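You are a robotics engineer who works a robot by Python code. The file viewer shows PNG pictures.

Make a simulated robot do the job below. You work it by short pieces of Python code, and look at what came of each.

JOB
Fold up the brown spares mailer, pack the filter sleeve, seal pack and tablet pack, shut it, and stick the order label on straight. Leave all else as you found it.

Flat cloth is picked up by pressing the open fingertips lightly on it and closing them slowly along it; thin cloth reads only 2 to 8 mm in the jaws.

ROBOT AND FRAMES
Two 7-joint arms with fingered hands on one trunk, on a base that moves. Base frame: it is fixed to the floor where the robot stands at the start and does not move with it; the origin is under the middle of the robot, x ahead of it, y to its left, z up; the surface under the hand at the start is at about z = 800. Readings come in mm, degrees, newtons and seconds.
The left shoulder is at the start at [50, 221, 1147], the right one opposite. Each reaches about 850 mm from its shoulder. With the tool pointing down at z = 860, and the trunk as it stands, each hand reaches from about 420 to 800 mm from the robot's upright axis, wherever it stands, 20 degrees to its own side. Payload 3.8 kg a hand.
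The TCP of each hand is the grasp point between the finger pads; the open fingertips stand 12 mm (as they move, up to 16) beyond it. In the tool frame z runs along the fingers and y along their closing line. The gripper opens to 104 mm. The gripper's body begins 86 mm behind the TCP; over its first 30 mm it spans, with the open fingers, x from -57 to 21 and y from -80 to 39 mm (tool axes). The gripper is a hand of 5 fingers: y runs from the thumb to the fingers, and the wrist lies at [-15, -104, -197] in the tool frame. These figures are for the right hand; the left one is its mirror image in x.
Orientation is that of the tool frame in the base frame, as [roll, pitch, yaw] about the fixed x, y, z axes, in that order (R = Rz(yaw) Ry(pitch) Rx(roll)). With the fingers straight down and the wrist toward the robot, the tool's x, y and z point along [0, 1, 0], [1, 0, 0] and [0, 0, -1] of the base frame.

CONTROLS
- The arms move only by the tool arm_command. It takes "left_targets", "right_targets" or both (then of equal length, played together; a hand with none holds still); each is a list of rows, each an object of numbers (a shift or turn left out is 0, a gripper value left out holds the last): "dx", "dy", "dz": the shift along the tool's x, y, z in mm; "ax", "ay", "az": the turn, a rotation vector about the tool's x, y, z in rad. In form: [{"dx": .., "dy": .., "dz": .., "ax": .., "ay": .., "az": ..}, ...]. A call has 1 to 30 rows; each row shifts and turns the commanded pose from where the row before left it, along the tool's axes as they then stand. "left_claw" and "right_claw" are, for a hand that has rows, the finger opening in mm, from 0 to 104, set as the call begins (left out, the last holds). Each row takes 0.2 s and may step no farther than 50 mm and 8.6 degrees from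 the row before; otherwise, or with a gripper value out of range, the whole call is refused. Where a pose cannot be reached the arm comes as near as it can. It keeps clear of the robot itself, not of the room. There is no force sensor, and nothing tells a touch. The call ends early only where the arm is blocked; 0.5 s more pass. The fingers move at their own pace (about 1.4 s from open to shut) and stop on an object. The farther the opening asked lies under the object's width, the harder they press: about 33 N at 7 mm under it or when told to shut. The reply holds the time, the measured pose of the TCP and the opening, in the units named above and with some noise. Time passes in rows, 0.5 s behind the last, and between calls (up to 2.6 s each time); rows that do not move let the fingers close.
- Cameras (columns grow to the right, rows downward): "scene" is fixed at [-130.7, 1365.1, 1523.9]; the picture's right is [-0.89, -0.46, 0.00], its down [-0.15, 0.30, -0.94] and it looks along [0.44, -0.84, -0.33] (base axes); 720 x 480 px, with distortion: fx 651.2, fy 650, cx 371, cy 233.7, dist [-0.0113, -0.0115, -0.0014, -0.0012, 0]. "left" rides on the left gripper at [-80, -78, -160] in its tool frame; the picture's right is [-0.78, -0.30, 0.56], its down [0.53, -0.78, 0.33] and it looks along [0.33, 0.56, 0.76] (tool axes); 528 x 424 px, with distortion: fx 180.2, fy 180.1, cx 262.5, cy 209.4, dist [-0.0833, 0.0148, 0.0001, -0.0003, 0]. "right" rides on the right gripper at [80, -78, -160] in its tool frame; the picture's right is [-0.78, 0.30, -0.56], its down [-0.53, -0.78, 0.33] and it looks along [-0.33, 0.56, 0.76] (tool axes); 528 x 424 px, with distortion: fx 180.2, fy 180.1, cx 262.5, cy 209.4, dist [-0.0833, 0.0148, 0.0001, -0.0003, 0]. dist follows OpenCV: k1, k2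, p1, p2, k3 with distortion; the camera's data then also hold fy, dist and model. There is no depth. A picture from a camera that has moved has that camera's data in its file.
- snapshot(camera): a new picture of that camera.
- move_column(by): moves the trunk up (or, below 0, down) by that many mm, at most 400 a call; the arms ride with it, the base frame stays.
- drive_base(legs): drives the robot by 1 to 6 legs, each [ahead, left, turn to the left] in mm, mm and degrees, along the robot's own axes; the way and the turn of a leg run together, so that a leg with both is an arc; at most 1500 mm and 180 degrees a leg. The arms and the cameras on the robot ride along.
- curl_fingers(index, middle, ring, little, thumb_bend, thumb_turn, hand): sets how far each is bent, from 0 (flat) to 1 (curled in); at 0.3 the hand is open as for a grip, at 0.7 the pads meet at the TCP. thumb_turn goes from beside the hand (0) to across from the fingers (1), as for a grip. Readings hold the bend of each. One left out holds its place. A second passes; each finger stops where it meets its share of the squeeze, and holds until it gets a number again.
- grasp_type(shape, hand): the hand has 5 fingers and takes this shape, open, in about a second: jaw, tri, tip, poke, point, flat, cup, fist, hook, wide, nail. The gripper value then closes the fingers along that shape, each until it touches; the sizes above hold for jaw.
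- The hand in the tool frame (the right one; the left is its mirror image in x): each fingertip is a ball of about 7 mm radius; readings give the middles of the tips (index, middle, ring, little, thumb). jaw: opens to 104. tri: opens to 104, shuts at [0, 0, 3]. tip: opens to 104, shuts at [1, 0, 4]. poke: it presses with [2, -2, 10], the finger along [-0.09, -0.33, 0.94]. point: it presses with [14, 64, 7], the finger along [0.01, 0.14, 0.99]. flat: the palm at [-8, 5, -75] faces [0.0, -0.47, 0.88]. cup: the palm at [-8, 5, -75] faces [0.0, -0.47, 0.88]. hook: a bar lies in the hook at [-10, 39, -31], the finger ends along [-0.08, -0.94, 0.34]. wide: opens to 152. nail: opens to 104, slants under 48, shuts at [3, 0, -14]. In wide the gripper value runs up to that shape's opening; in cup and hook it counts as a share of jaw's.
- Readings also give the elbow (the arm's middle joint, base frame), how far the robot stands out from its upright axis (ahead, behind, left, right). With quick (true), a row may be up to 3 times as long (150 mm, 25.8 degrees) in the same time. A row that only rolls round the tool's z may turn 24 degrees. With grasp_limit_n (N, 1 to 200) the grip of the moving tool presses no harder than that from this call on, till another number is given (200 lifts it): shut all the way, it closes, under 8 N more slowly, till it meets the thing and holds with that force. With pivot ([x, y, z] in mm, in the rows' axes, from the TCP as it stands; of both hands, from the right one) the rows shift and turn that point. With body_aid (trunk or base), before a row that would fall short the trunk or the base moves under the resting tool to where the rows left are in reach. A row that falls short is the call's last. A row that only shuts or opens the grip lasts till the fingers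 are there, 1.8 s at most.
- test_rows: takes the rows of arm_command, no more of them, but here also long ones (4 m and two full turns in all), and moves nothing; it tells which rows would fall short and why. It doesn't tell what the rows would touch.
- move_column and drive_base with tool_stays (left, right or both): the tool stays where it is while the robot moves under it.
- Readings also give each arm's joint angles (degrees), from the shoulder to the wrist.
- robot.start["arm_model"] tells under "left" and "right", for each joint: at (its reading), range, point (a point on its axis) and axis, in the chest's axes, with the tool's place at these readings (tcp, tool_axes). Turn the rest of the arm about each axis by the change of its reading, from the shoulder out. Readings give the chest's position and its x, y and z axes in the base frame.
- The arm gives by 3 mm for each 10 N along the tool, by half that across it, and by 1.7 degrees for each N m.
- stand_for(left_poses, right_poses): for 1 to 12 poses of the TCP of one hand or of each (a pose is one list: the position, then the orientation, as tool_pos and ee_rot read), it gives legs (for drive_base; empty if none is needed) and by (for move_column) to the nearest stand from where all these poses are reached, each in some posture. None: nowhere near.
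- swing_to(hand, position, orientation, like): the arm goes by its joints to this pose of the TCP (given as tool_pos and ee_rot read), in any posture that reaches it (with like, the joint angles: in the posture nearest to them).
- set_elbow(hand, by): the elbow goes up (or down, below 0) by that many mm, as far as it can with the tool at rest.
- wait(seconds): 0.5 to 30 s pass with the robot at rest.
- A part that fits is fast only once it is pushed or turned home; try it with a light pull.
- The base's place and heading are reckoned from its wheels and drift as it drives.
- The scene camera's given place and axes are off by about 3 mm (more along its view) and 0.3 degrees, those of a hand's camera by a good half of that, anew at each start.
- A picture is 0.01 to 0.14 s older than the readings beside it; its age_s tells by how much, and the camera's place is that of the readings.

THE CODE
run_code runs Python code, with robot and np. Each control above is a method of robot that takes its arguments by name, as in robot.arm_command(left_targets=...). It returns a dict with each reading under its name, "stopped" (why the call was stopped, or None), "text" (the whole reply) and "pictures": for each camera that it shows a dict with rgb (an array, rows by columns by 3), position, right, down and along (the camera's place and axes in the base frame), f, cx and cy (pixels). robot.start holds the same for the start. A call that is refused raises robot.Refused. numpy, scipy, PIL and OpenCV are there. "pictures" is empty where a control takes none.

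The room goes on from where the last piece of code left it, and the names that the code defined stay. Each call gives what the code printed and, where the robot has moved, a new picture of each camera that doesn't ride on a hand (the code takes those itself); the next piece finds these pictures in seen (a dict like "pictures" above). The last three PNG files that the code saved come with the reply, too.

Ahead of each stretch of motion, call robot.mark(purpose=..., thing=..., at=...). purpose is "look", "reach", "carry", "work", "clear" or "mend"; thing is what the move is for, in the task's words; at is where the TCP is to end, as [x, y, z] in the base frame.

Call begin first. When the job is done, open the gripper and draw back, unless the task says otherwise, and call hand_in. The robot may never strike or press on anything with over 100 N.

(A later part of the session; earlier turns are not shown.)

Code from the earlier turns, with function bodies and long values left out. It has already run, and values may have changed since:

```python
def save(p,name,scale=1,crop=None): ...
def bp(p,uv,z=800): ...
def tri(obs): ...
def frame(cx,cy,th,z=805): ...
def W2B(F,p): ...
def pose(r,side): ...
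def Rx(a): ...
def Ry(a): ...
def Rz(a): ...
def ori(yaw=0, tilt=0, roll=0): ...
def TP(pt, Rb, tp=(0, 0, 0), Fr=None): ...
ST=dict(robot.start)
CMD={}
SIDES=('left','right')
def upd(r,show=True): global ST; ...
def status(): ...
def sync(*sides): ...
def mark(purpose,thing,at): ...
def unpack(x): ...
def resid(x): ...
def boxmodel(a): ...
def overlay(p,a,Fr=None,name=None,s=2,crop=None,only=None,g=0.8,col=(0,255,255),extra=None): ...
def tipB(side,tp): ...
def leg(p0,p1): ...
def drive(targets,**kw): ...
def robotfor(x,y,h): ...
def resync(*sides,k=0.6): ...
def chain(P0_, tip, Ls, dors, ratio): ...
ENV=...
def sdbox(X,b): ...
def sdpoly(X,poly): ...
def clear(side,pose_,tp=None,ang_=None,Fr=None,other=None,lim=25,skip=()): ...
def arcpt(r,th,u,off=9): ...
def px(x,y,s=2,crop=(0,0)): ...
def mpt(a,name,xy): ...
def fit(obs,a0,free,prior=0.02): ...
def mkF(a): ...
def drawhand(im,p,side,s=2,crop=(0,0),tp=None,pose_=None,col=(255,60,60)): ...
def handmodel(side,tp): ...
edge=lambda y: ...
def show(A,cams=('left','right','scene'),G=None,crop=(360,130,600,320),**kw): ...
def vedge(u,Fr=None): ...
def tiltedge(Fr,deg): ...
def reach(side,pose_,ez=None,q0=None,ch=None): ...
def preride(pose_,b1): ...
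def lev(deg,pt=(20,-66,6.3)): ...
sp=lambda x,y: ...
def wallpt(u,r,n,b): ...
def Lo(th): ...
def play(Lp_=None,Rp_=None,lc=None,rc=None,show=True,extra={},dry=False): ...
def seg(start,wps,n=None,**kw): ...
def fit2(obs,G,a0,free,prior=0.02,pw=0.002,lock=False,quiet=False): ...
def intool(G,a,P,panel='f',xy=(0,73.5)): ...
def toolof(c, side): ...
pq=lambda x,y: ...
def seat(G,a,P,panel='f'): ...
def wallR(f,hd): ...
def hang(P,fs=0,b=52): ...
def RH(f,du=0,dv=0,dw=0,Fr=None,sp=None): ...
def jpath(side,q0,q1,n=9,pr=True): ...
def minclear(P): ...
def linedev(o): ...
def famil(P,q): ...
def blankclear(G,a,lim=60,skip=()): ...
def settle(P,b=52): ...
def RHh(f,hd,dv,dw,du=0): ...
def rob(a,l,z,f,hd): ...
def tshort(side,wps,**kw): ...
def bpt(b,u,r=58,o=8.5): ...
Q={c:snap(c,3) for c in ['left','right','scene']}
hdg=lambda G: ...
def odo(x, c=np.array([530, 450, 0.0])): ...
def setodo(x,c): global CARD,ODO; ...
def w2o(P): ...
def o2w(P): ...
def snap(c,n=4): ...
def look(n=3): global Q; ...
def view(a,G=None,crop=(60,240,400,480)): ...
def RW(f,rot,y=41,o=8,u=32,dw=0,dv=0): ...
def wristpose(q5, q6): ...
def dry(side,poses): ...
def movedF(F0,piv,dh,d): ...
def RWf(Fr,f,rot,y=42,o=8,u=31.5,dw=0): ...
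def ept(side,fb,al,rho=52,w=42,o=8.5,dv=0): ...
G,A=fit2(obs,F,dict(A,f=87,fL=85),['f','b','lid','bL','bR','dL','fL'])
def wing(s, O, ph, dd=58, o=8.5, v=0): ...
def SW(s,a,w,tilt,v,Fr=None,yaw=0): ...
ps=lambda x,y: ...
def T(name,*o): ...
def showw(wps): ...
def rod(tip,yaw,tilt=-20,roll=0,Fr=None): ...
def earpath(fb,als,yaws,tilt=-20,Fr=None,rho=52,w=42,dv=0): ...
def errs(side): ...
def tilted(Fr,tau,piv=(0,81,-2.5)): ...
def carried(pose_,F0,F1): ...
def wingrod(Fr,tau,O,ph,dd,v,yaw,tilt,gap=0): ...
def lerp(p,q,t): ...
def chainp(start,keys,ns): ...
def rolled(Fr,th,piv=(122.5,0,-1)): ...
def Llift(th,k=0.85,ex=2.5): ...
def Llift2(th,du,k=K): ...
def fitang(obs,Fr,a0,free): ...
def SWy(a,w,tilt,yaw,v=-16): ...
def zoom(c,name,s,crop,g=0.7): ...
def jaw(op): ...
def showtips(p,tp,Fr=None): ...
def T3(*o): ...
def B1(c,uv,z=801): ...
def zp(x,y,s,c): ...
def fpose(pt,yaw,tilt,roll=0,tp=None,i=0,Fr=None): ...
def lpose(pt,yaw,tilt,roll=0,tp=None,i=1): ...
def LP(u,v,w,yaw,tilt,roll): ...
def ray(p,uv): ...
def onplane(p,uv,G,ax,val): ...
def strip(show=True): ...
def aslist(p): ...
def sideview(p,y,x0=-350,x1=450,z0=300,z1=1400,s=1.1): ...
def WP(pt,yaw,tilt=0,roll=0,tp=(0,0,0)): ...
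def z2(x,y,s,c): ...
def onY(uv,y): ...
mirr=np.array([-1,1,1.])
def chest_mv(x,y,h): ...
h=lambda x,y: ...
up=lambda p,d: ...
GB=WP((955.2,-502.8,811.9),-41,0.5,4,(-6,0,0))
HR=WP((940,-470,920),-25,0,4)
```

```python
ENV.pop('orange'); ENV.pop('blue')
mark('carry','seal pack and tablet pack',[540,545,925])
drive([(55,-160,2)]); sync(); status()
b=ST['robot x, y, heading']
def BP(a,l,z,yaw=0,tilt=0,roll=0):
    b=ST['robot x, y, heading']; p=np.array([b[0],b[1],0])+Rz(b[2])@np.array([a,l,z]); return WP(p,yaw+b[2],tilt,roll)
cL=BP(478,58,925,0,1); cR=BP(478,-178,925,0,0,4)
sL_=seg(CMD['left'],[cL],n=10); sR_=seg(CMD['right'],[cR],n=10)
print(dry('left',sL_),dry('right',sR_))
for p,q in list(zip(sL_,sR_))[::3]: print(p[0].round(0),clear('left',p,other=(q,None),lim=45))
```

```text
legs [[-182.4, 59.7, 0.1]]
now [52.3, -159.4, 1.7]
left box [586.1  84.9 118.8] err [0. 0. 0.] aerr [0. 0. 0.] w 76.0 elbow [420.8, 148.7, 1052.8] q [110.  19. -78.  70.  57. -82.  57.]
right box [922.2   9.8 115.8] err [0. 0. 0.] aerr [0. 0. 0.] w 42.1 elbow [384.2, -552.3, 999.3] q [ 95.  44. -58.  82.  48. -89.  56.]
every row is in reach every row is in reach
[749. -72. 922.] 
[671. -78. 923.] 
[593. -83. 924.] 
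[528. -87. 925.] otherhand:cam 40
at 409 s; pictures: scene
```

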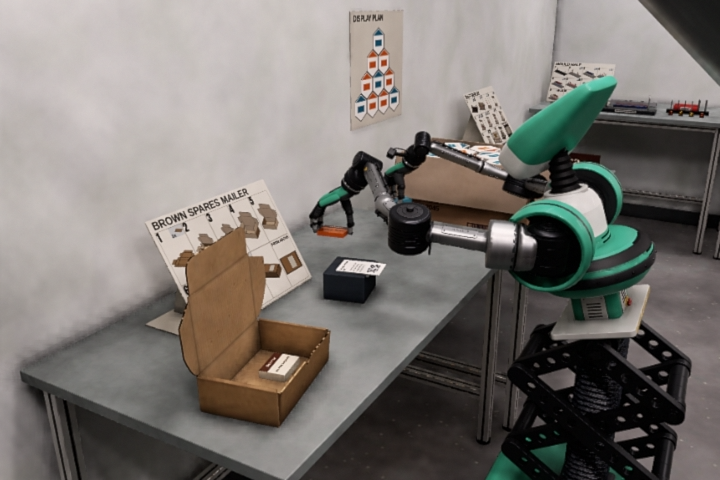

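```python
play(sL_,sR_)
r=robot.move_column(by=100,tool_stays='both'); upd(r,False); print(r['stopped']); status(); print(ST['chest position'],ST['trunk travel left (down, up)'],ST['stands out'])
F=frame(552.1,489.6,12.4,803); print(A)
B1_=(59,385,12.4); b0=ST['robot x, y, heading']
for t in np.linspace(0.1,1,10):
    bb=np.array(b0)+(np.array(B1_)-b0)*t; M=Rz(bb[2]-b0[2])
    f=lambda p:(np.array([bb[0],bb[1],0])+M@(p[0]-[b0[0],b0[1],0]),M@p[1])
    print(f(CMD['left'])[0].round(0),clear('left',f(CMD['left']),None,A,F,lim=45),'||',clear('right',f(CMD['right']),None,A,F,lim=45))
look(2); zoom('right','b.png',3,(180,170,320,310),0.6); zoom('left','a.png',3,(200,170,340,310),0.6)
```

```text
left box [ 549.3 -146.7  124.7] err [-1.9 -0.2  2.7] aerr [ 0.2 -0.2  0.2] w 76.0 elbow [370.7, 244.2, 1040.8] q [ 107.   40.  -73.  128.   62. -100.   81.]
right box [ 784.7 -193.6  121.4] err [ 1.6 -3.2 -0.6] aerr [-0.1  0.   0. ] w 42.1 elbow [293.4, -631.0, 996.9] q [ 85.  67. -48. 135.  68. -91.  62.]
None
left box [ 549.4 -146.6  124.3] err [-1.8  0.   2.3] aerr [ 0.2 -0.2  0.2] w 76.0 elbow [329.2, 244.1, 1120.1] q [ 92.  41. -88. 123.  47. -85.  83.]
right box [ 783.4 -194.2  121.1] err [ 0.4 -3.7 -0.9] aerr [-0.1 -0.1  0. ] w 42.1 elbow [250.6, -630.2, 1087.2] q [ 69.  67. -63. 130.  50. -75.  64.]
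[66.0, -156.6, 1149.7] [-222.0, 234.0] [547.0, 343.0, 445.0, 551.0]
{'x': 136.85146594849525, 'y': -566.3627991423374, 'h': -66.05608852541982, 'z': 85.82820257675101, 'px': -88.81970517517709, 'py': -28.583559070795317, 'b': 87.52638184783304, 'lid': -1.5, 'dL': 16, 'dR': -3.7853141154293457, 't': 5.5205442233961e-18, 'f': 85, 'fL': 90, 'sL': 90, 'sR': 90, 'bL': 90, 'bR': 90, 'rL': 180, 'fR': 90, 'rR': 180}
[528. -24. 925.] disp:middle 43,index 45 | label:middle 37,index 37,ring 41 || 
[527.  39. 925.] disp:middle 39,index 40,ring 43 | label:index 37,middle 37,ring 44 || 
[526. 103. 925.]  || 
[524. 166. 925.]  || 
[523. 229. 925.]  || disp:index 40,middle 40,ring 42 | label:middle 36,index 36,ring 38
[521. 292. 925.]  || disp:middle 38,index 38,ring 40 | label:middle 36,index 37,ring 38
[520. 355. 925.] f:thumb 42 | fR:middle 44,thumb 44,index 44 | sR:middle 38,index 39,thumb 44 | rR:middle 37,index 39,ring 44 | iR:middle 37,index 41,ring 44 || disp:ring 43
[518. 418. 925.] f:thumb 38 || 
[516. 481. 925.] f:thumb 38 || 
[513. 544. 925.] f:thumb 38 ||
at 414 s; pictures: scene, b.png, a.png
```

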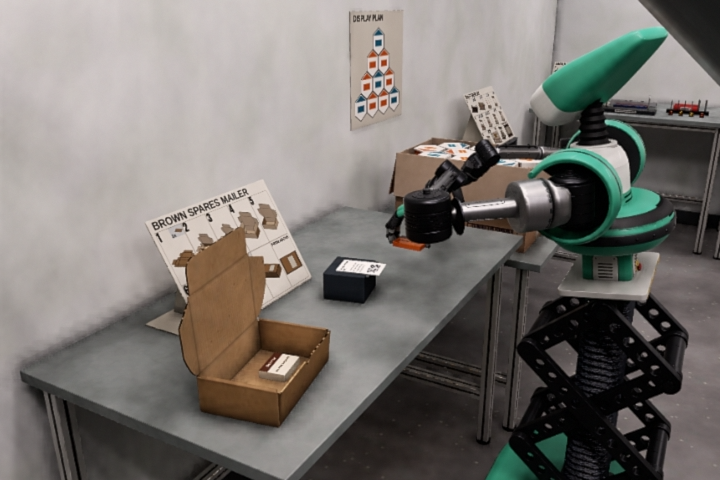

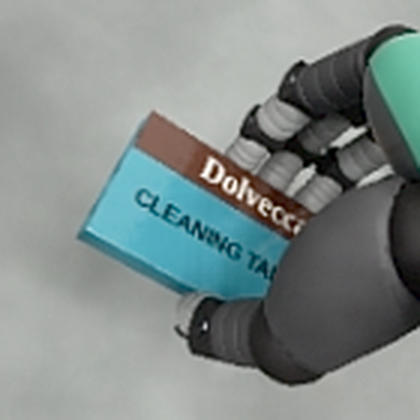

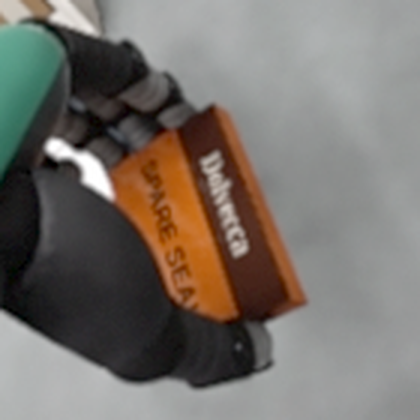

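```python
mark('carry','seal pack and tablet pack',[520,545,925])
drive([(57,392,12.4)]); sync(); status()
look(4); save(Q['left'],'l.png',2); save(Q['right'],'r.png',2)
```

```text
legs [[72.3, 547.5, 10.7]]
now [49.2, 395.5, 13.9]
left box [-83.3 -39.  124.7] err [0. 0. 0.] aerr [0. 0. 0.] w 76.0 elbow [235.5, 842.6, 1120.1] q [ 93.  41. -88. 123.  47. -85.  83.]
right box [154.8 -34.4 123.1] err [0. 0. 0.] aerr [0. 0. 0.] w 41.2 elbow [337.6, -26.2, 1088.1] q [ 69.  67. -63. 130.  50. -75.  64.]
at 418 s; pictures: scene, l.png, r.png
```

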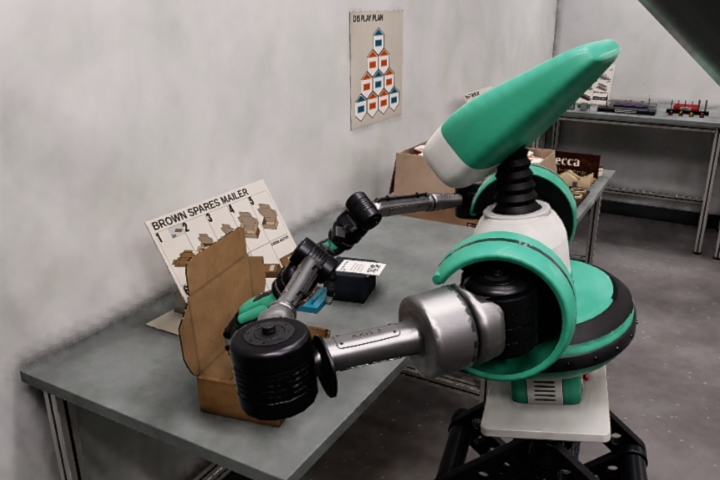

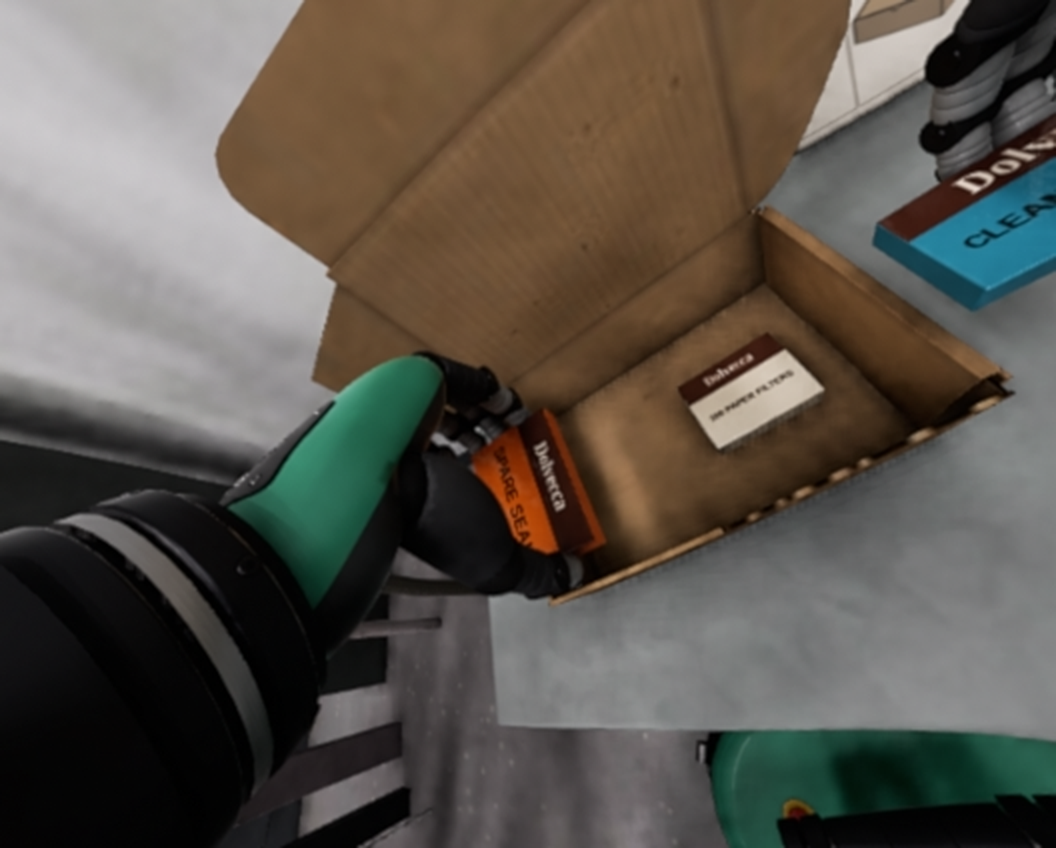

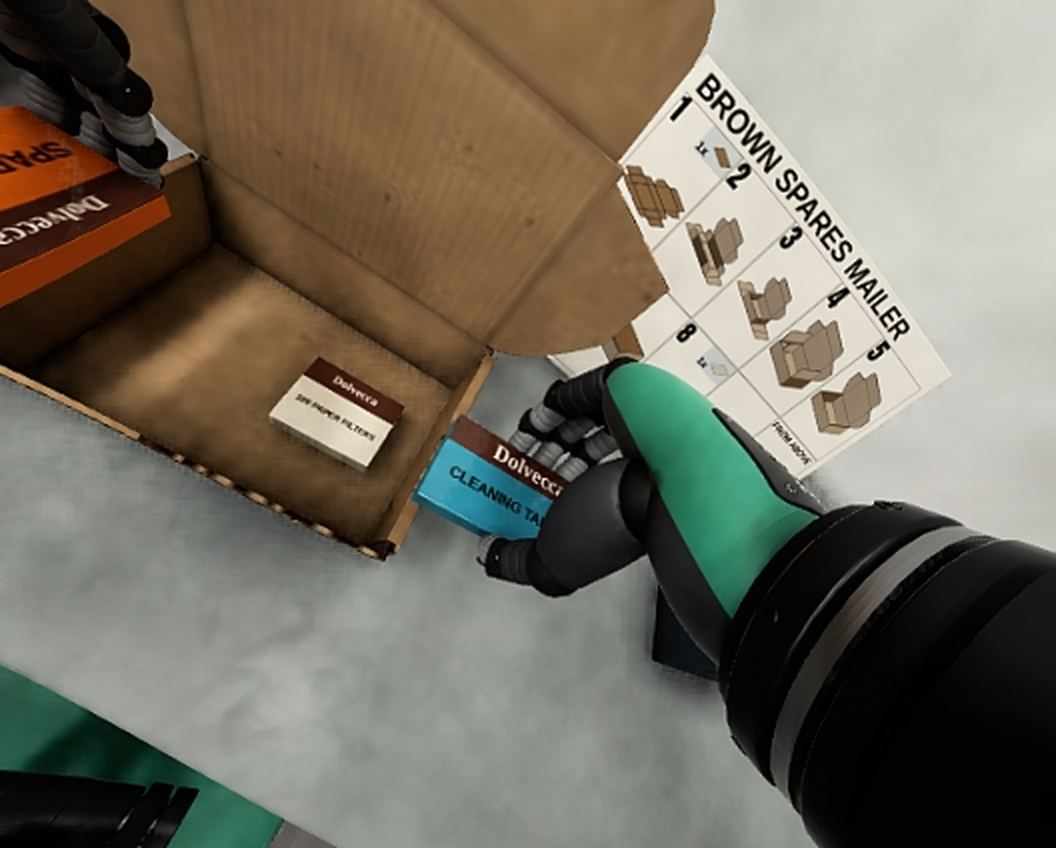

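```python
L_=Q['left'];R_=Q['right']
obs=[(L_,h(552,602),'f',(-120,73.5)),(L_,h(1012,393),'f',(120,73.5)),(L_,h(328,275),'lid',(-111,152)),(L_,h(313,379),'dL',(126,63)),(L_,h(755,209),'lid',(111,0)),(L_,h(765,283),'base',(114,77,1.5)),
(R_,h(384,559),'f',(120,73.5)),(R_,h(494,353),'b',(120,73.5)),(R_,h(622,165),'lid',(111,152)),(R_,h(667,289),'dR',(126,63)),(R_,h(195,153),'b',(-120,73.5)),(R_,h(213,243),'base',(-114,77,1.5))]
A={k:v for k,v in A.items() if k not in('x','y','h','z','px','py')}
F,A=fit2(obs,F,A,['f','b','lid','dL','dR'],lock=True); print(hdg(F))
overlay(L_,A,F,'l.png',2); overlay(R_,A,F,'r.png',2)
status()
print('sleeve',[W2B(F,bp(R_,h(*u),803+1.5+19)[0]).round(0).tolist() for u in [(319,357),(404,405),(366,467),(270,412)]])
print('orange corners from R', tri([(R_,h(167,193)),(L_,h(535,411))]), tri([(R_,h(171,217)),(L_,h(545,408))]))
```

```text
O [546.5 491.6 803. ] rot [-0.2 -0.3  0.4] {'f': 86.5, 'b': 87.3, 'lid': -2.2, 'dL': 20.7, 'dR': 6.8} res [-1.7  0.9  1.1 -1.3  0.2 -1.1 -2.4  0.1 -2.7  3.2  0.2  0.5 -0.3 -1.1 -0.8 -0.4 -1.1  1.3  0.8  0.1  0.1  0.4  1.5  0.1]
12.793965861112222
left box [-79.9 -32.9 125.2] err [0. 0. 0.] aerr [0. 0. 0.] w 76.0 elbow [235.5, 842.6, 1120.1] q [ 93.  41. -88. 123.  47. -85.  83.]
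right box [158.3 -29.9 122.6] err [0. 0. 0.] aerr [0. 0. 0.] w 41.2 elbow [337.6, -26.2, 1088.1] q [ 69.  67. -63. 130.  50. -75.  64.]
sleeve [[13.0, 28.0, 20.0], [85.0, 30.0, 20.0], [86.0, -28.0, 20.0], [13.0, -27.0, 21.0]]
orange corners from R (array([545.1, 561. , 916.7]), [array([ 0. , -0.1]), array([0.1, 0.1])]) (array([541.5, 552.3, 915. ]), [array([ 1.2, -3.6]), array([2.1, 2.3])])
at 418 s; pictures: l.png, r.png
```

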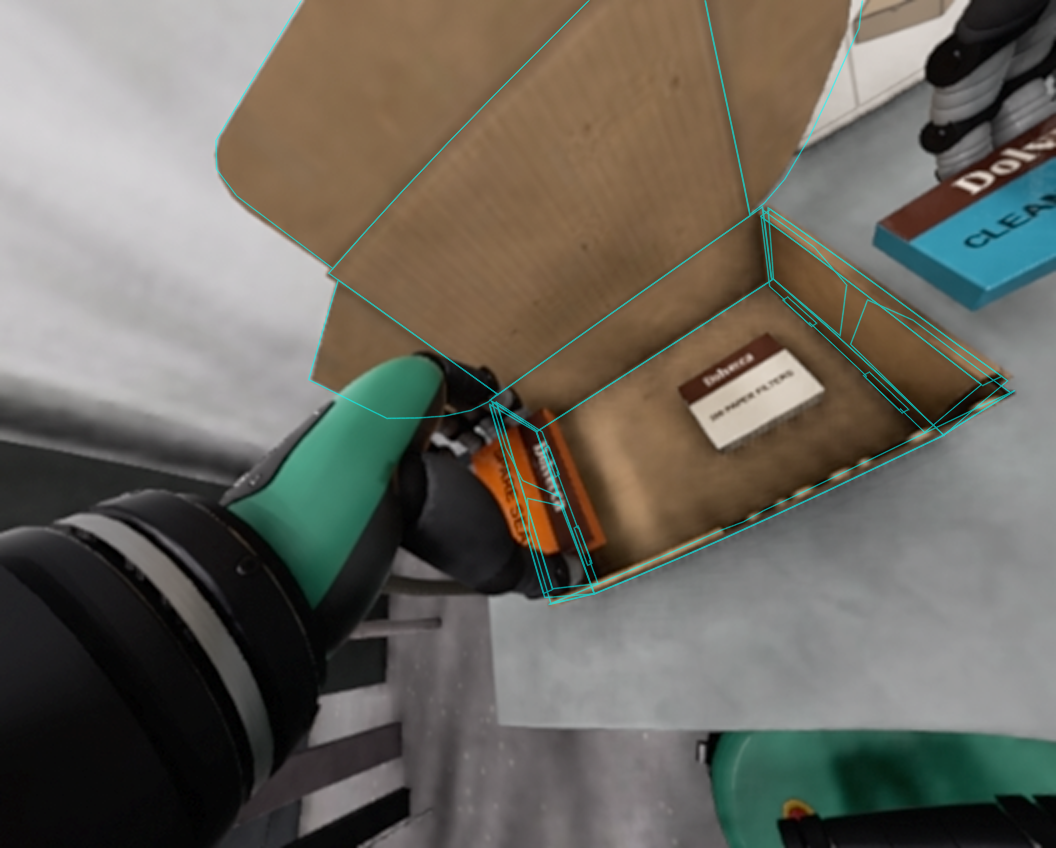

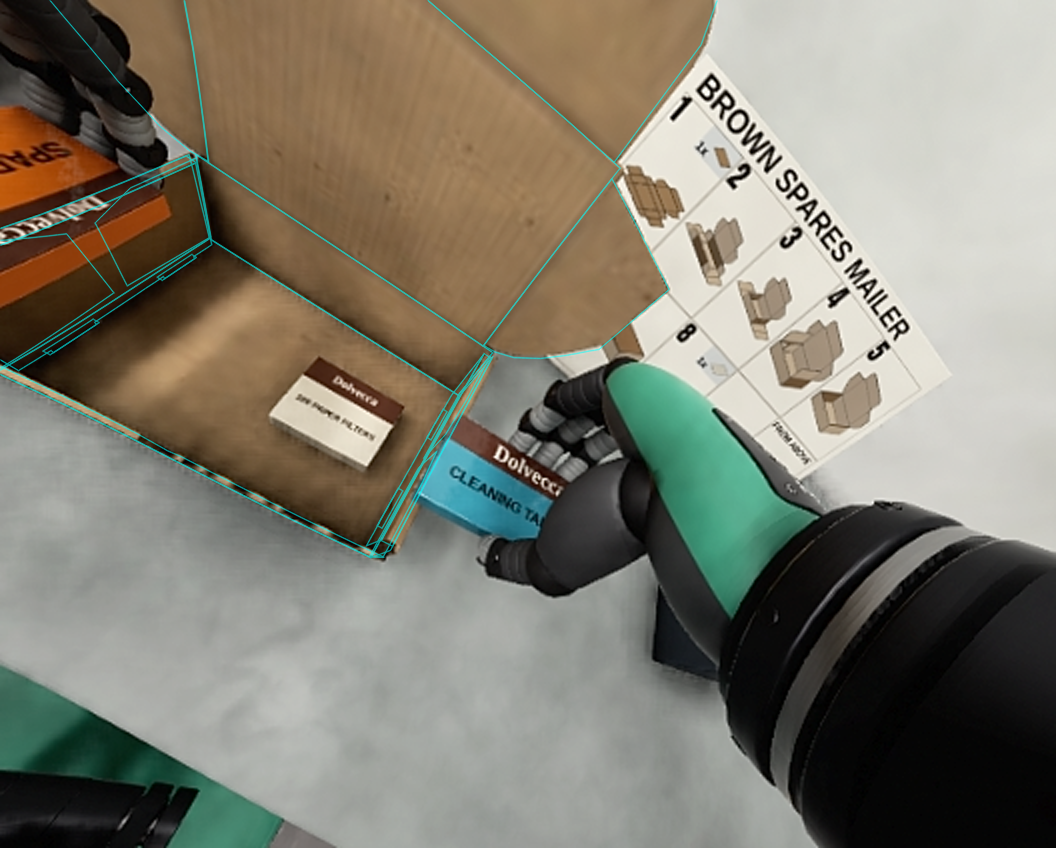

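```python
F=frame(F['O'][0],F['O'][1],hdg(F),803)
PLo=TP((-47,0,14),ori(0,1,0),(0,0,0),F)
for o in (78,88): print(o,clear('left',PLo,np.array(jaw(o))*mirr,A,F,lim=25))
hov=TP((-47,-2,100),ori(0,1,0),(0,0,0),F)
print(clear('left',hov,None,A,F,other=(CMD['right'],None),lim=35))
print(clear('left',PLo,None,A,F,other=(CMD['right'],None),lim=35))
PBl=TP((38,2,34),ori(0,0.5,4),(0,0,0),F)
for o in (46,62): print(o,clear('right',PBl,np.array(jaw(o)),A,F,lim=25))
# seal pack in the left tool frame
pl=pose(ST,'left'); print(((np.array([545.1,561,916.7])-pl[0])@pl[1]).round(1))
zoom('right','a.png',6,(0,20,110,170),0.7); zoom('left','b.png',6,(420,20,528,170),0.7)
```

```text
78 table:thumb 6,middle 7,index 7 | base:thumb 2,middle 3,index 4 | f:thumb 18 | b:middle 17,ring 20,index 20 | bL:little 18 | sL:little 19,palm 23 | rL:little 12,palm 18 | iL:little 12,palm 18
88 table:thumb 6,middle 7,index 8 | base:thumb 2,middle 3,index 4 | f:thumb 16 | b:middle 14,index 17,ring 18 | bL:little 18 | lid:middle 24 | sL:little 19,palm 23 | rL:little 12,palm 18 | iL:little 12,palm 18
f:thumb 33 | lid:middle 27,ring 28,index 29 | otherhand:cam 23
table:thumb 5,index 6,middle 6 | base:thumb 2,index 3,middle 3 | f:thumb 19 | fL:little 35 | b:middle 19,ring 21,index 22 | bL:little 18,palm 25 | lid:middle 27,ring 28,index 30 | sL:little 19,palm 23 | rL:little 12,palm 18,ring 30 | iL:little 12,palm 18,ring 30
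46 base:middle 22,thumb 22,index 23 | b:middle 22 | lid:middle 23 | rR:little 19 | iR:little 19
62 base:middle 22,thumb 22,index 23 | b:middle 19,index 22,ring 22 | lid:middle 19,index 22,ring 23 | rR:little 19 | iR:little 19
[-13.3  46.9  12. ]
at 418 s; pictures: a.png, b.png
```

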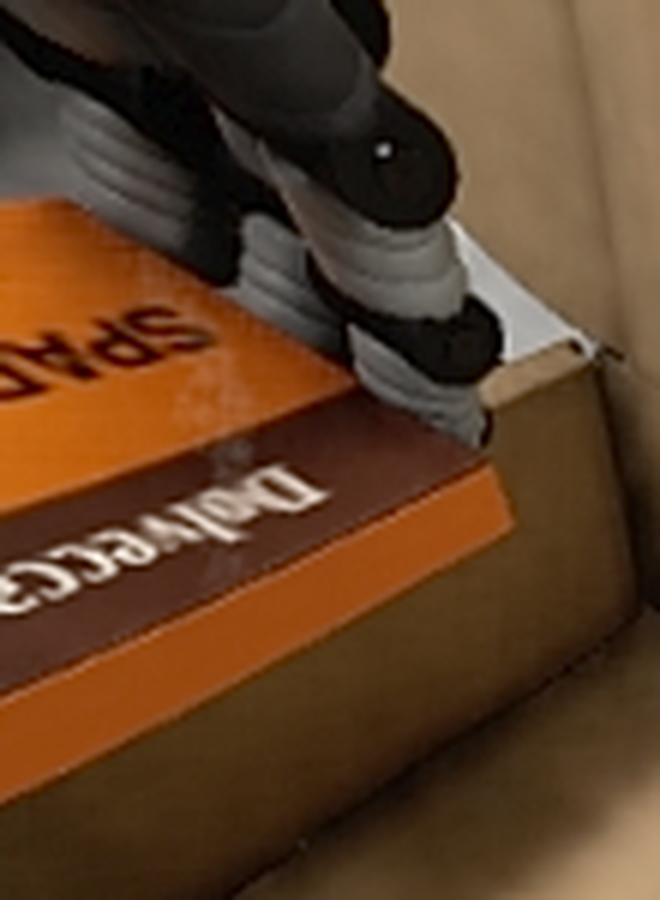

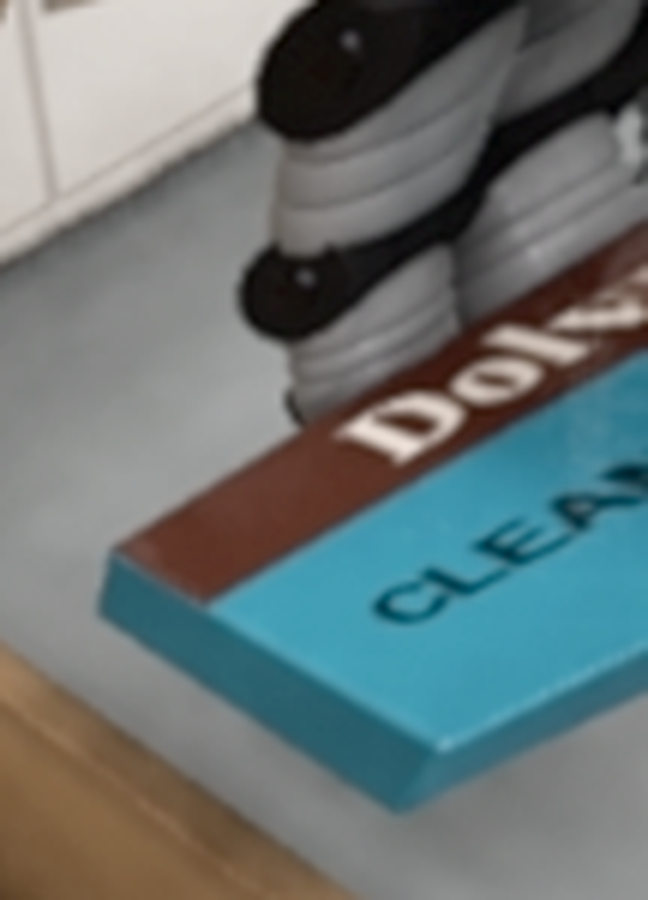

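```python
GL=dict(O=pose(ST,'left')[0],R=pose(ST,'left')[1]); GR=dict(O=pose(ST,'right')[0],R=pose(ST,'right')[1])
print('seal corner top/bot (y=38)',onplane(R_,z2(490,458,6,(0,20)),GL,1,38).round(1),onplane(R_,z2(514,524,6,(0,20)),GL,1,38).round(1))
print('tablet corners',onplane(L_,z2(115,550,6,(420,20)),GR,1,21).round(1),onplane(L_,z2(100,612,6,(420,20)),GR,1,21).round(1),onplane(L_,z2(445,748,6,(420,20)),GR,1,-28).round(1),onplane(L_,z2(400,812,6,(420,20)),GR,1,-28).round(1))
mark('carry','seal pack',PLo[0].round().tolist())
near=TP((-47,0,28),ori(0,1,0),(0,0,0),F)
sL_=seg(CMD['left'],[hov,near],n=7)
print(dry('left',sL_))
play(sL_)
look(3); save(Q['left'],'l.png',2); save(Q['right'],'r.png',2)
```

```text
seal corner top/bot (y=38) [-22.4  38.    0.4] [-22.5  38.   13.1]
tablet corners [44.4 21.   3.2] [43.7 21.  15.2] [ 48.6 -28.   -0.3] [ 47.6 -28.   12.1]
every row is in reach
left box [-47.1  -0.6  27.6] err [-0.1 -0.6 -0.4] aerr [-0.1 -0.   0. ] w 75.9 elbow [262.8, 807.7, 1079.9] q [ 84.  32. -95. 108.  36. -76.  84.]
right box [160.1 -31.  122.9] err [ 2.3 -0.6 -0.2] aerr [0. 0. 0.] w 41.9 elbow [337.6, -26.2, 1088.1] q [ 69.  67. -63. 130.  50. -75.  64.]
at 420 s; pictures: scene, l.png, r.png
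```

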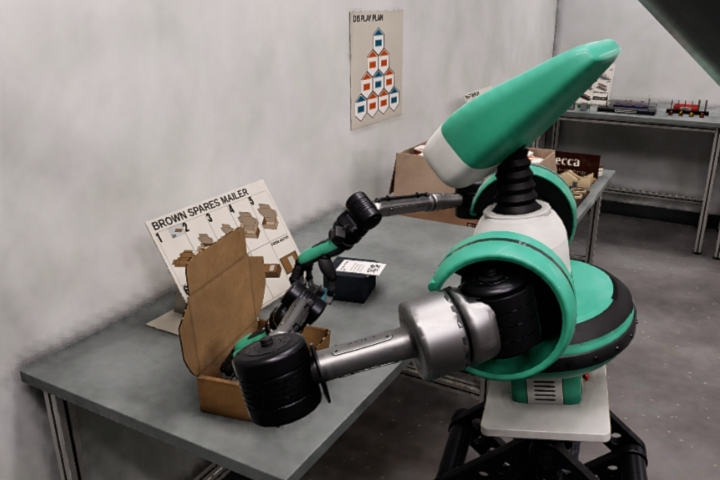

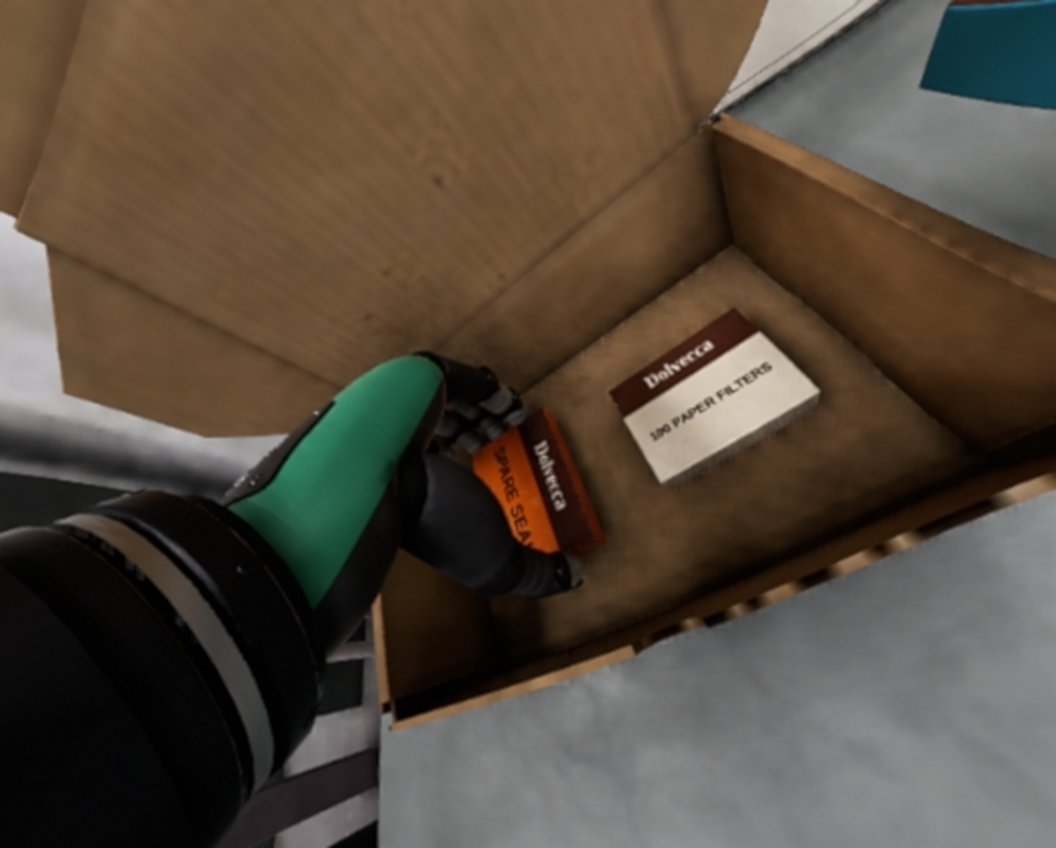

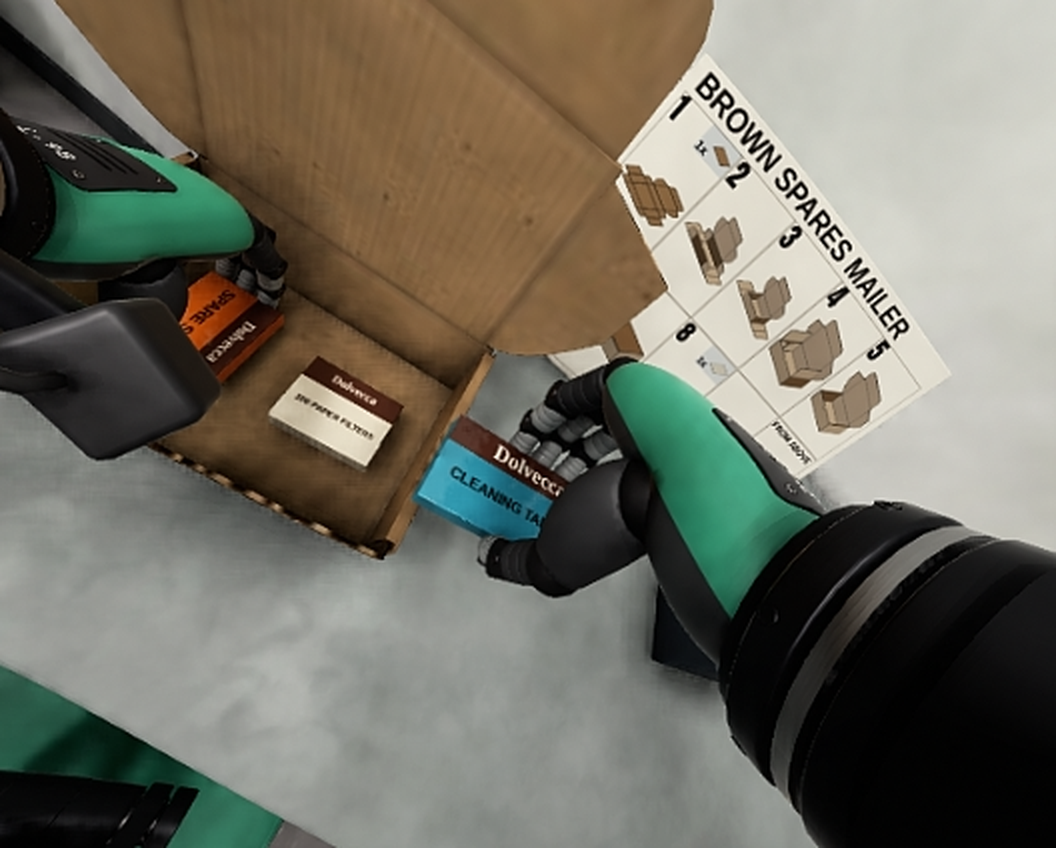

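```python
PLo=TP((-47,0,14.5),ori(0,1,0),(0,0,0),F)
play([TP((-47,0,19),ori(0,1,0),(0,0,0),F),PLo])
mark('clear','seal pack',PLo[0].round().tolist())
play([PLo],lc=92,show=True)
print(ST['left_fingertips'])
def flap_pose(side,th,psi,r=45,s=118,d=40,phi=None,rho=0,back=0,Fr=None,a=None,hr=None):
    # th: flap angle, psi: pinch plane, phi: lid lean from upright (forward +); hr: how far the hand leans (default phi)
    a=a or A; sg=1 if side=='right' else -1
    H=mpt(a,'b',(0,73.5)); phi=a['b']+a['lid']-90 if phi is None else phi
    t=np.radians(th); loc=np.array([sg*(111+d*np.cos(t)),-d*np.sin(t),s-rho])
    Rb=Rx(phi if hr is None else hr)@ori(-sg*psi,0,sg*r)
    p=H+Rx(phi)@loc
    return TP(p,Rb,(0,0,back),Fr or F)
for side in SIDES:
    sg=mirr if side=='left' else 1; th0=A['dL'] if side=='left' else 2
    for nm,p,o,aa in [('pre',flap_pose(side,th0,th0+12,back=70),46,A),('at',flap_pose(side,th0,th0+12),46,A),('mid',flap_pose(side,50,62),4,{**A,'dL':50,'dR':50}),('end',flap_pose(side,98,68),4,{**A,'dL':98,'dR':98}),('drawn',flap_pose(side,92,68,phi=45),4,{**A,'dL':92,'dR':92,'lid':47.7})]:
        wr=W2B(F,p[0]+p[1]@(np.array([-15,-104,-197.])*sg)); cam=W2B(F,p[0]+p[1]@(np.array([80,-78,-160.])*sg))
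        print(side,nm,W2B(F,p[0]).round(0),'wr',wr.round(0),'cam',cam.round(0),reach(side,p),'\n     ',clear(side,p,np.array(jaw(o))*sg,aa,F,lim=16))
```

```text
left box [-45.2   1.6  13.4] err [ 1.8  1.6 -1.1] aerr [ 0.1 -0.1  0. ] w 75.9 elbow [263.6, 803.8, 1069.7] q [ 83.  32. -96. 108.  35. -75.  85.]
right box [160.3 -31.  122.9] err [ 2.5 -0.7 -0.2] aerr [0. 0. 0.] w 41.8 elbow [337.6, -26.2, 1088.1] q [ 69.  67. -63. 130.  50. -75.  64.]
left box [-45.4   1.6  13.5] err [ 1.6  1.6 -1. ] aerr [ 0.1 -0.1  0. ] w 91.2 elbow [263.6, 803.8, 1069.7] q [ 83.  32. -96. 108.  35. -75.  85.]
right box [160.3 -31.  122.9] err [ 2.5 -0.7 -0.2] aerr [0. 0. 0.] w 41.8 elbow [337.6, -26.2, 1088.1] q [ 69.  67. -63. 130.  50. -75.  64.]
[[-6.1, 52.9, 4.1], [11.9, 52.2, 4.0], [27.3, 52.6, 1.7], [43.0, 51.7, -15.8], [0.2, -54.4, 3.2]]
left pre [-190.   55.  244.] wr [-260. -102.  386.] cam [-196.  -26.  421.] q [ 65  59 -44 120  51 -72  99] e 0/0 el [ 133.  891. 1070.] 
      
left at [-148.   78.  192.] wr [-218.  -79.  335.] cam [-154.   -4.  369.] q [ 71  54 -60 116  43 -66 107] e 0/0 el [ 162.  879. 1070.] 
      
left mid [-137.   61.  194.] wr [-115. -108.  337.] cam [-94. -10. 370.] q [  78   41  -69  118   27 -100  138] e 0/0 el [ 226.  840. 1070.] 
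      dL:ring 2,middle 4,thumb 5
left end [-105.   52.  194.] wr [ -65. -114.  338.] cam [-54. -14. 370.] q [  80   32  -72  114   26 -109  144] e 0/0 el [ 259.  807. 1070.] 
      dL:index 1,thumb 5,middle 6
left drawn [-110.  -30.  129.] wr [ -69. -247.   94.] cam [ -58. -208.  191.] q [  53   36  -94  119  -53 -108  172] e 0/0 el [180. 808. 963.] 
      dL:index 2,thumb 5,middle 6
right pre [199.  83. 241.] wr [319. -43. 381.] cam [235.   8. 418.] q [ 65  67 -43 105  80 -56  64] e 0/0 el [ 333.  -32. 1088.] 
      
right at [151.  91. 191.] wr [271. -35. 331.] cam [187.  16. 368.] q [ 71  64 -59 106  72 -48  73] e 0/0 el [ 348.  -18. 1088.] 
      
right mid [137.  61. 194.] wr [ 115. -108.  337.] cam [ 94. -10. 370.] q [ 80  50 -71 122  31 -96 139] e 0/0 el [ 395.   38. 1088.] 
      dR:ring 2,middle 4,thumb 5
right end [105.  52. 194.] wr [  65. -114.  338.] cam [ 54. -14. 370.] q [  83   42  -75  119   30 -106  147] e 0/0 el [ 417.   80. 1088.] 
      dR:index 1,thumb 5,middle 6
right drawn [110. -30. 129.] wr [  69. -247.   94.] cam [  58. -208.  191.] q [  45   44  -87  123  -56 -103  172] e 0/0 el [330.  47. 962.] 
      dR:index 2,thumb 5,middle 6
at 422 s; pictures: scene
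```

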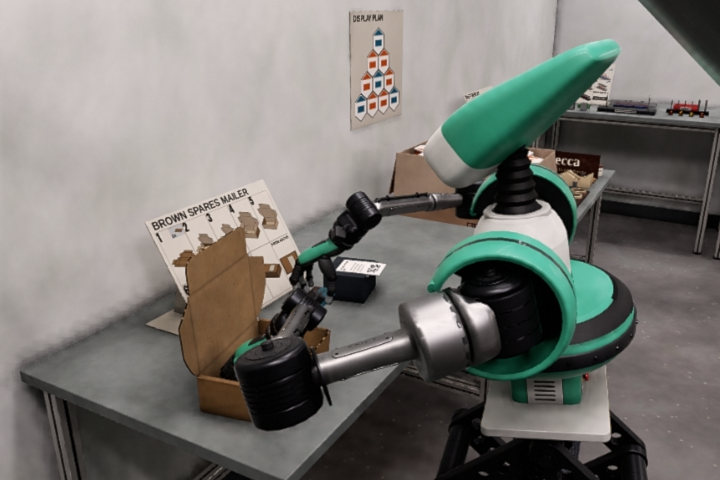

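```python
out1=TP((-50,-4,95),ori(0,1,0),(0,0,0),F)
via=TP((-150,-10,195),ori(20,0,-28),(0,0,0),F)
preL=flap_pose('left',19,30,back=70)
s1=seg(CMD['left'],[TP((-47,0,45),ori(0,1,0),(0,0,0),F),out1],n=3)
s2=seg(out1,[via,preL],n=9)
hovR=TP((40,2,104),ori(0,0.5,4),(0,0,0),F); nearR=TP((38,2,50),ori(0,0.5,4),(0,0,0),F)
r2=[CMD['right']]*2+seg(CMD['right'],[TP((75,-5,118),ori(0,0.5,4),(0,0,0),F),hovR,nearR],n=9)
s2=s2+[s2[-1]]*2
for p in s1: print(W2B(F,p[0]).round(0),clear('left',p,None,A,F,other=(CMD['right'],None),lim=16))
for p,q in zip(s2,r2): print(W2B(F,p[0]).round(0),clear('left',p,np.array(jaw(70))*mirr,A,F,other=(q,None),lim=30),'||',W2B(F,q[0]).round(0),clear('right',q,None,A,F,lim=20))
print(dry('left',s1+s2),dry('right',r2))
```

```text
[-47.  -0.  35.] b:middle 15 | rL:little 14 | iL:little 14
[-49.  -2.  75.] 
[-50.  -4.  95.] 
[-60.  -5. 105.]  || [158. -30. 123.] 
[-79.  -6. 124.]  || [158. -30. 123.] 
[-98.  -7. 143.]  || [147. -27. 122.] 
[-117.   -8.  162.] dL:middle 27,ring 28 || [126. -21. 121.] 
[-137.   -9.  182.] dL:middle 25,index 29 || [104. -14. 120.] 
[-155.   -2.  200.] dL:index 22,middle 26 || [ 83.  -7. 118.] 
[-169.   22.  218.] dL:index 13,middle 20 || [ 62.  -2. 113.] 
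[-184.   46.  235.]  || [ 42.   2. 105.] 
[-192.   59.  244.]  || [39.  2. 84.] 
[-192.   59.  244.]  || [38.  2. 61.] 
[-192.   59.  244.]  || [38.  2. 50.] 
every row is in reach every row is in reach
at 422 s; pictures: scene
```

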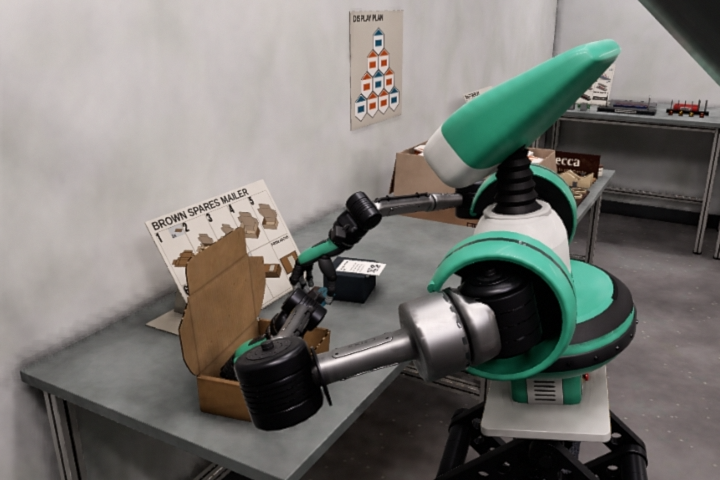

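```python
via=TP((-168,-8,205),ori(20,0,-28),(0,0,0),F)
s2=seg(out1,[via,preL],n=9); s2=s2+[s2[-1]]*2
mark('clear','seal pack',out1[0].round().tolist())
play(s1,show=False)
mark('carry','tablet pack',PBl[0].round().tolist())
play(s2,r2,lc=46)
look(3); save(Q['left'],'l.png',2); save(Q['right'],'r.png',2)
```

```text
left box [-191.    60.   244.9] err [0.7 1.5 1.4] aerr [-0.1 -0.2 -0. ] w 45.2 elbow [120.4, 905.3, 1126.5] q [ 87.  67. -70. 118.  60. -60. 102.]
right box [40.6  2.  47.9] err [ 2.6 -0.  -2.1] aerr [ 0.3 -0.1 -0.1] w 41.4 elbow [394.8, 78.9, 1024.9] q [ 67.  41. -74. 115.  32. -80.  74.]
at 425 s; pictures: scene, l.png, r.png
```

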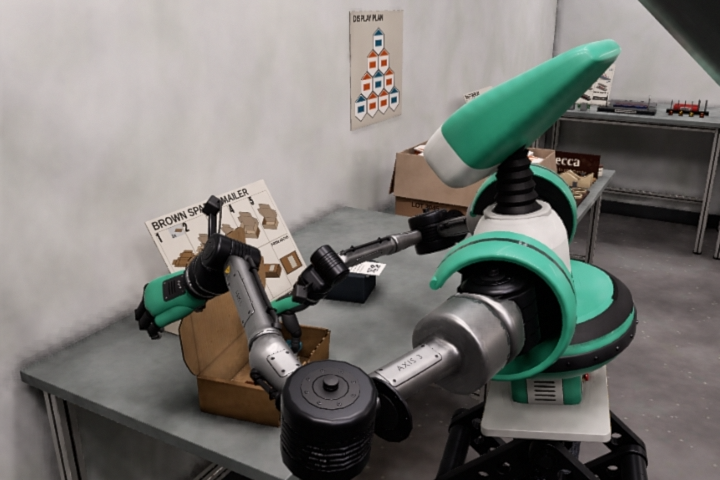

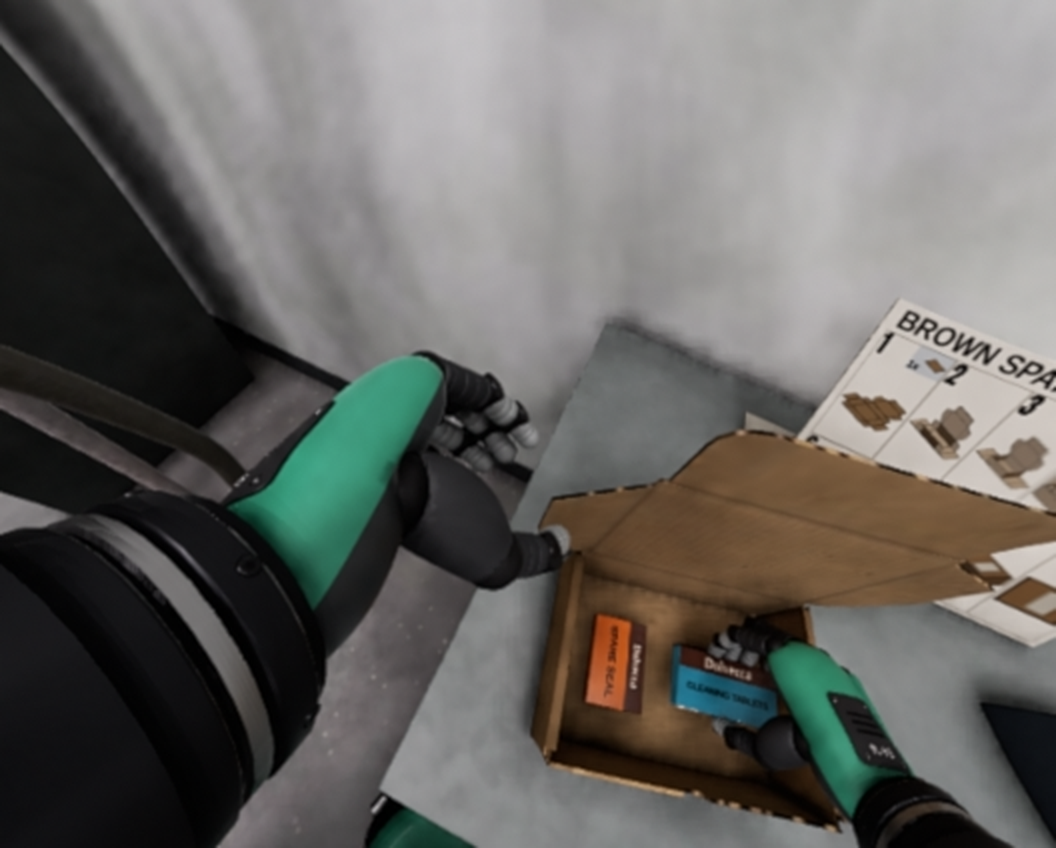

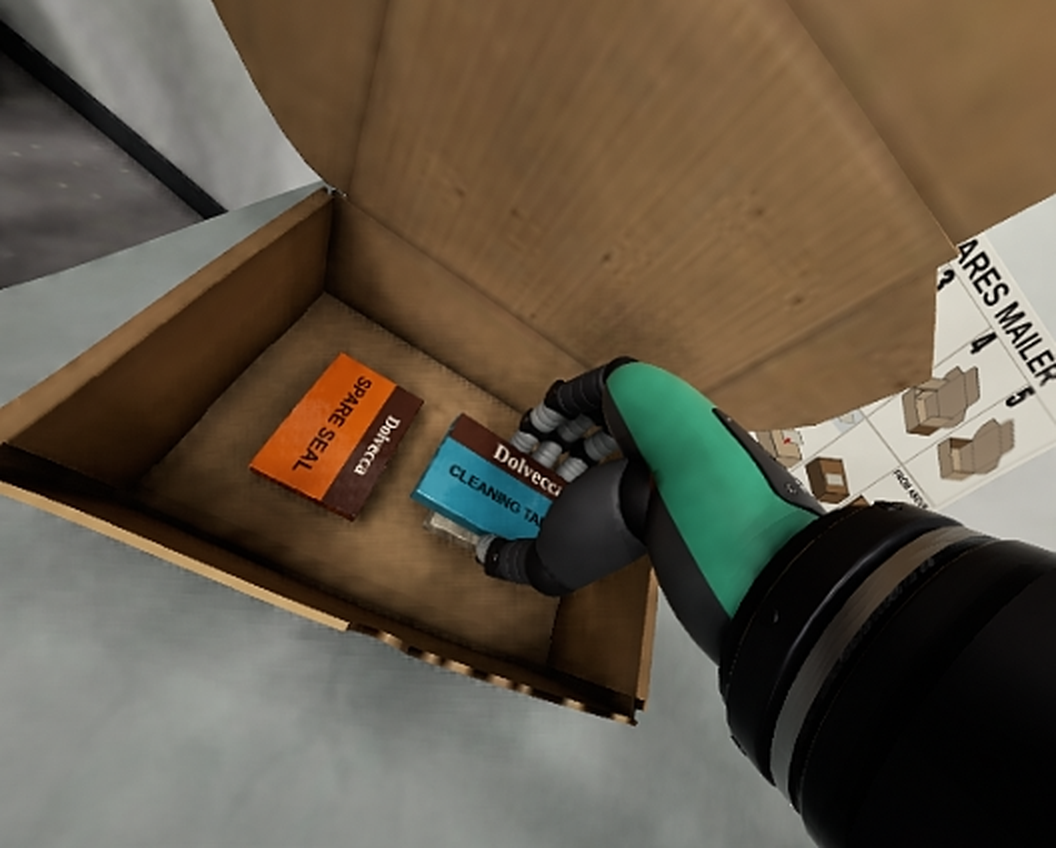

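```python
PBl=TP((38,3,33.5),ori(0,0.5,4),(0,0,0),F)
play(None,[TP((38,3,39),ori(0,0.5,4),(0,0,0),F),PBl])
mark('clear','tablet pack',PBl[0].round().tolist())
play(None,[PBl],rc=66)
outR=TP((42,-2,100),ori(0,0.5,4),(0,0,0),F)
viaR=TP((178,-4,205),ori(-10,0,28),(0,0,0),F)
preR=flap_pose('right',2,14,back=70)
r1=seg(CMD['right'],[TP((38,2,60),ori(0,0.5,4),(0,0,0),F),outR],n=3); r2=seg(outR,[viaR,preR],n=9)
for q in r1+r2: print(W2B(F,q[0]).round(0),clear('right',q,None,A,F,other=(CMD['left'],None),lim=22))
print(dry('right',r1+r2))
look(2); save(Q['right'],'r.png',2)
```

```text
left box [-190.7   60.4  244.5] err [1.  1.8 1. ] aerr [-0.2 -0.  -0.2] w 45.2 elbow [120.4, 905.3, 1126.5] q [ 87.  67. -70. 118.  60. -60. 102.]
right box [39.4  4.9 32.6] err [ 1.4  1.9 -0.9] aerr [ 0.1 -0.1 -0.2] w 41.4 elbow [394.0, 81.5, 1021.7] q [ 66.  40. -74. 114.  30. -78.  74.]
left box [-190.7   60.3  244.6] err [1.  1.7 1.1] aerr [-0.2 -0.  -0.2] w 45.2 elbow [120.4, 905.3, 1126.5] q [ 87.  67. -70. 118.  60. -60. 102.]
right box [38.2  3.3 33.4] err [ 0.2  0.3 -0.1] aerr [ 0.4 -0.  -0.2] w 67.2 elbow [394.0, 81.5, 1021.7] q [ 66.  40. -74. 114.  30. -78.  74.]
[38.  2. 50.] b:middle 19 | lid:middle 19
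[40. -0. 83.] 
[ 42.  -2. 100.] 
[ 55.  -2. 110.] 
[ 82.  -3. 131.] 
[108.  -3. 151.] 
[135.  -3. 172.] 
[161.  -4. 192.] 
[181.   7. 210.] 
[188.  38. 222.] dR:index 20
[195.  68. 235.] 
[199.  83. 241.] 
every row is in reach
at 428 s; pictures: scene, r.png
```

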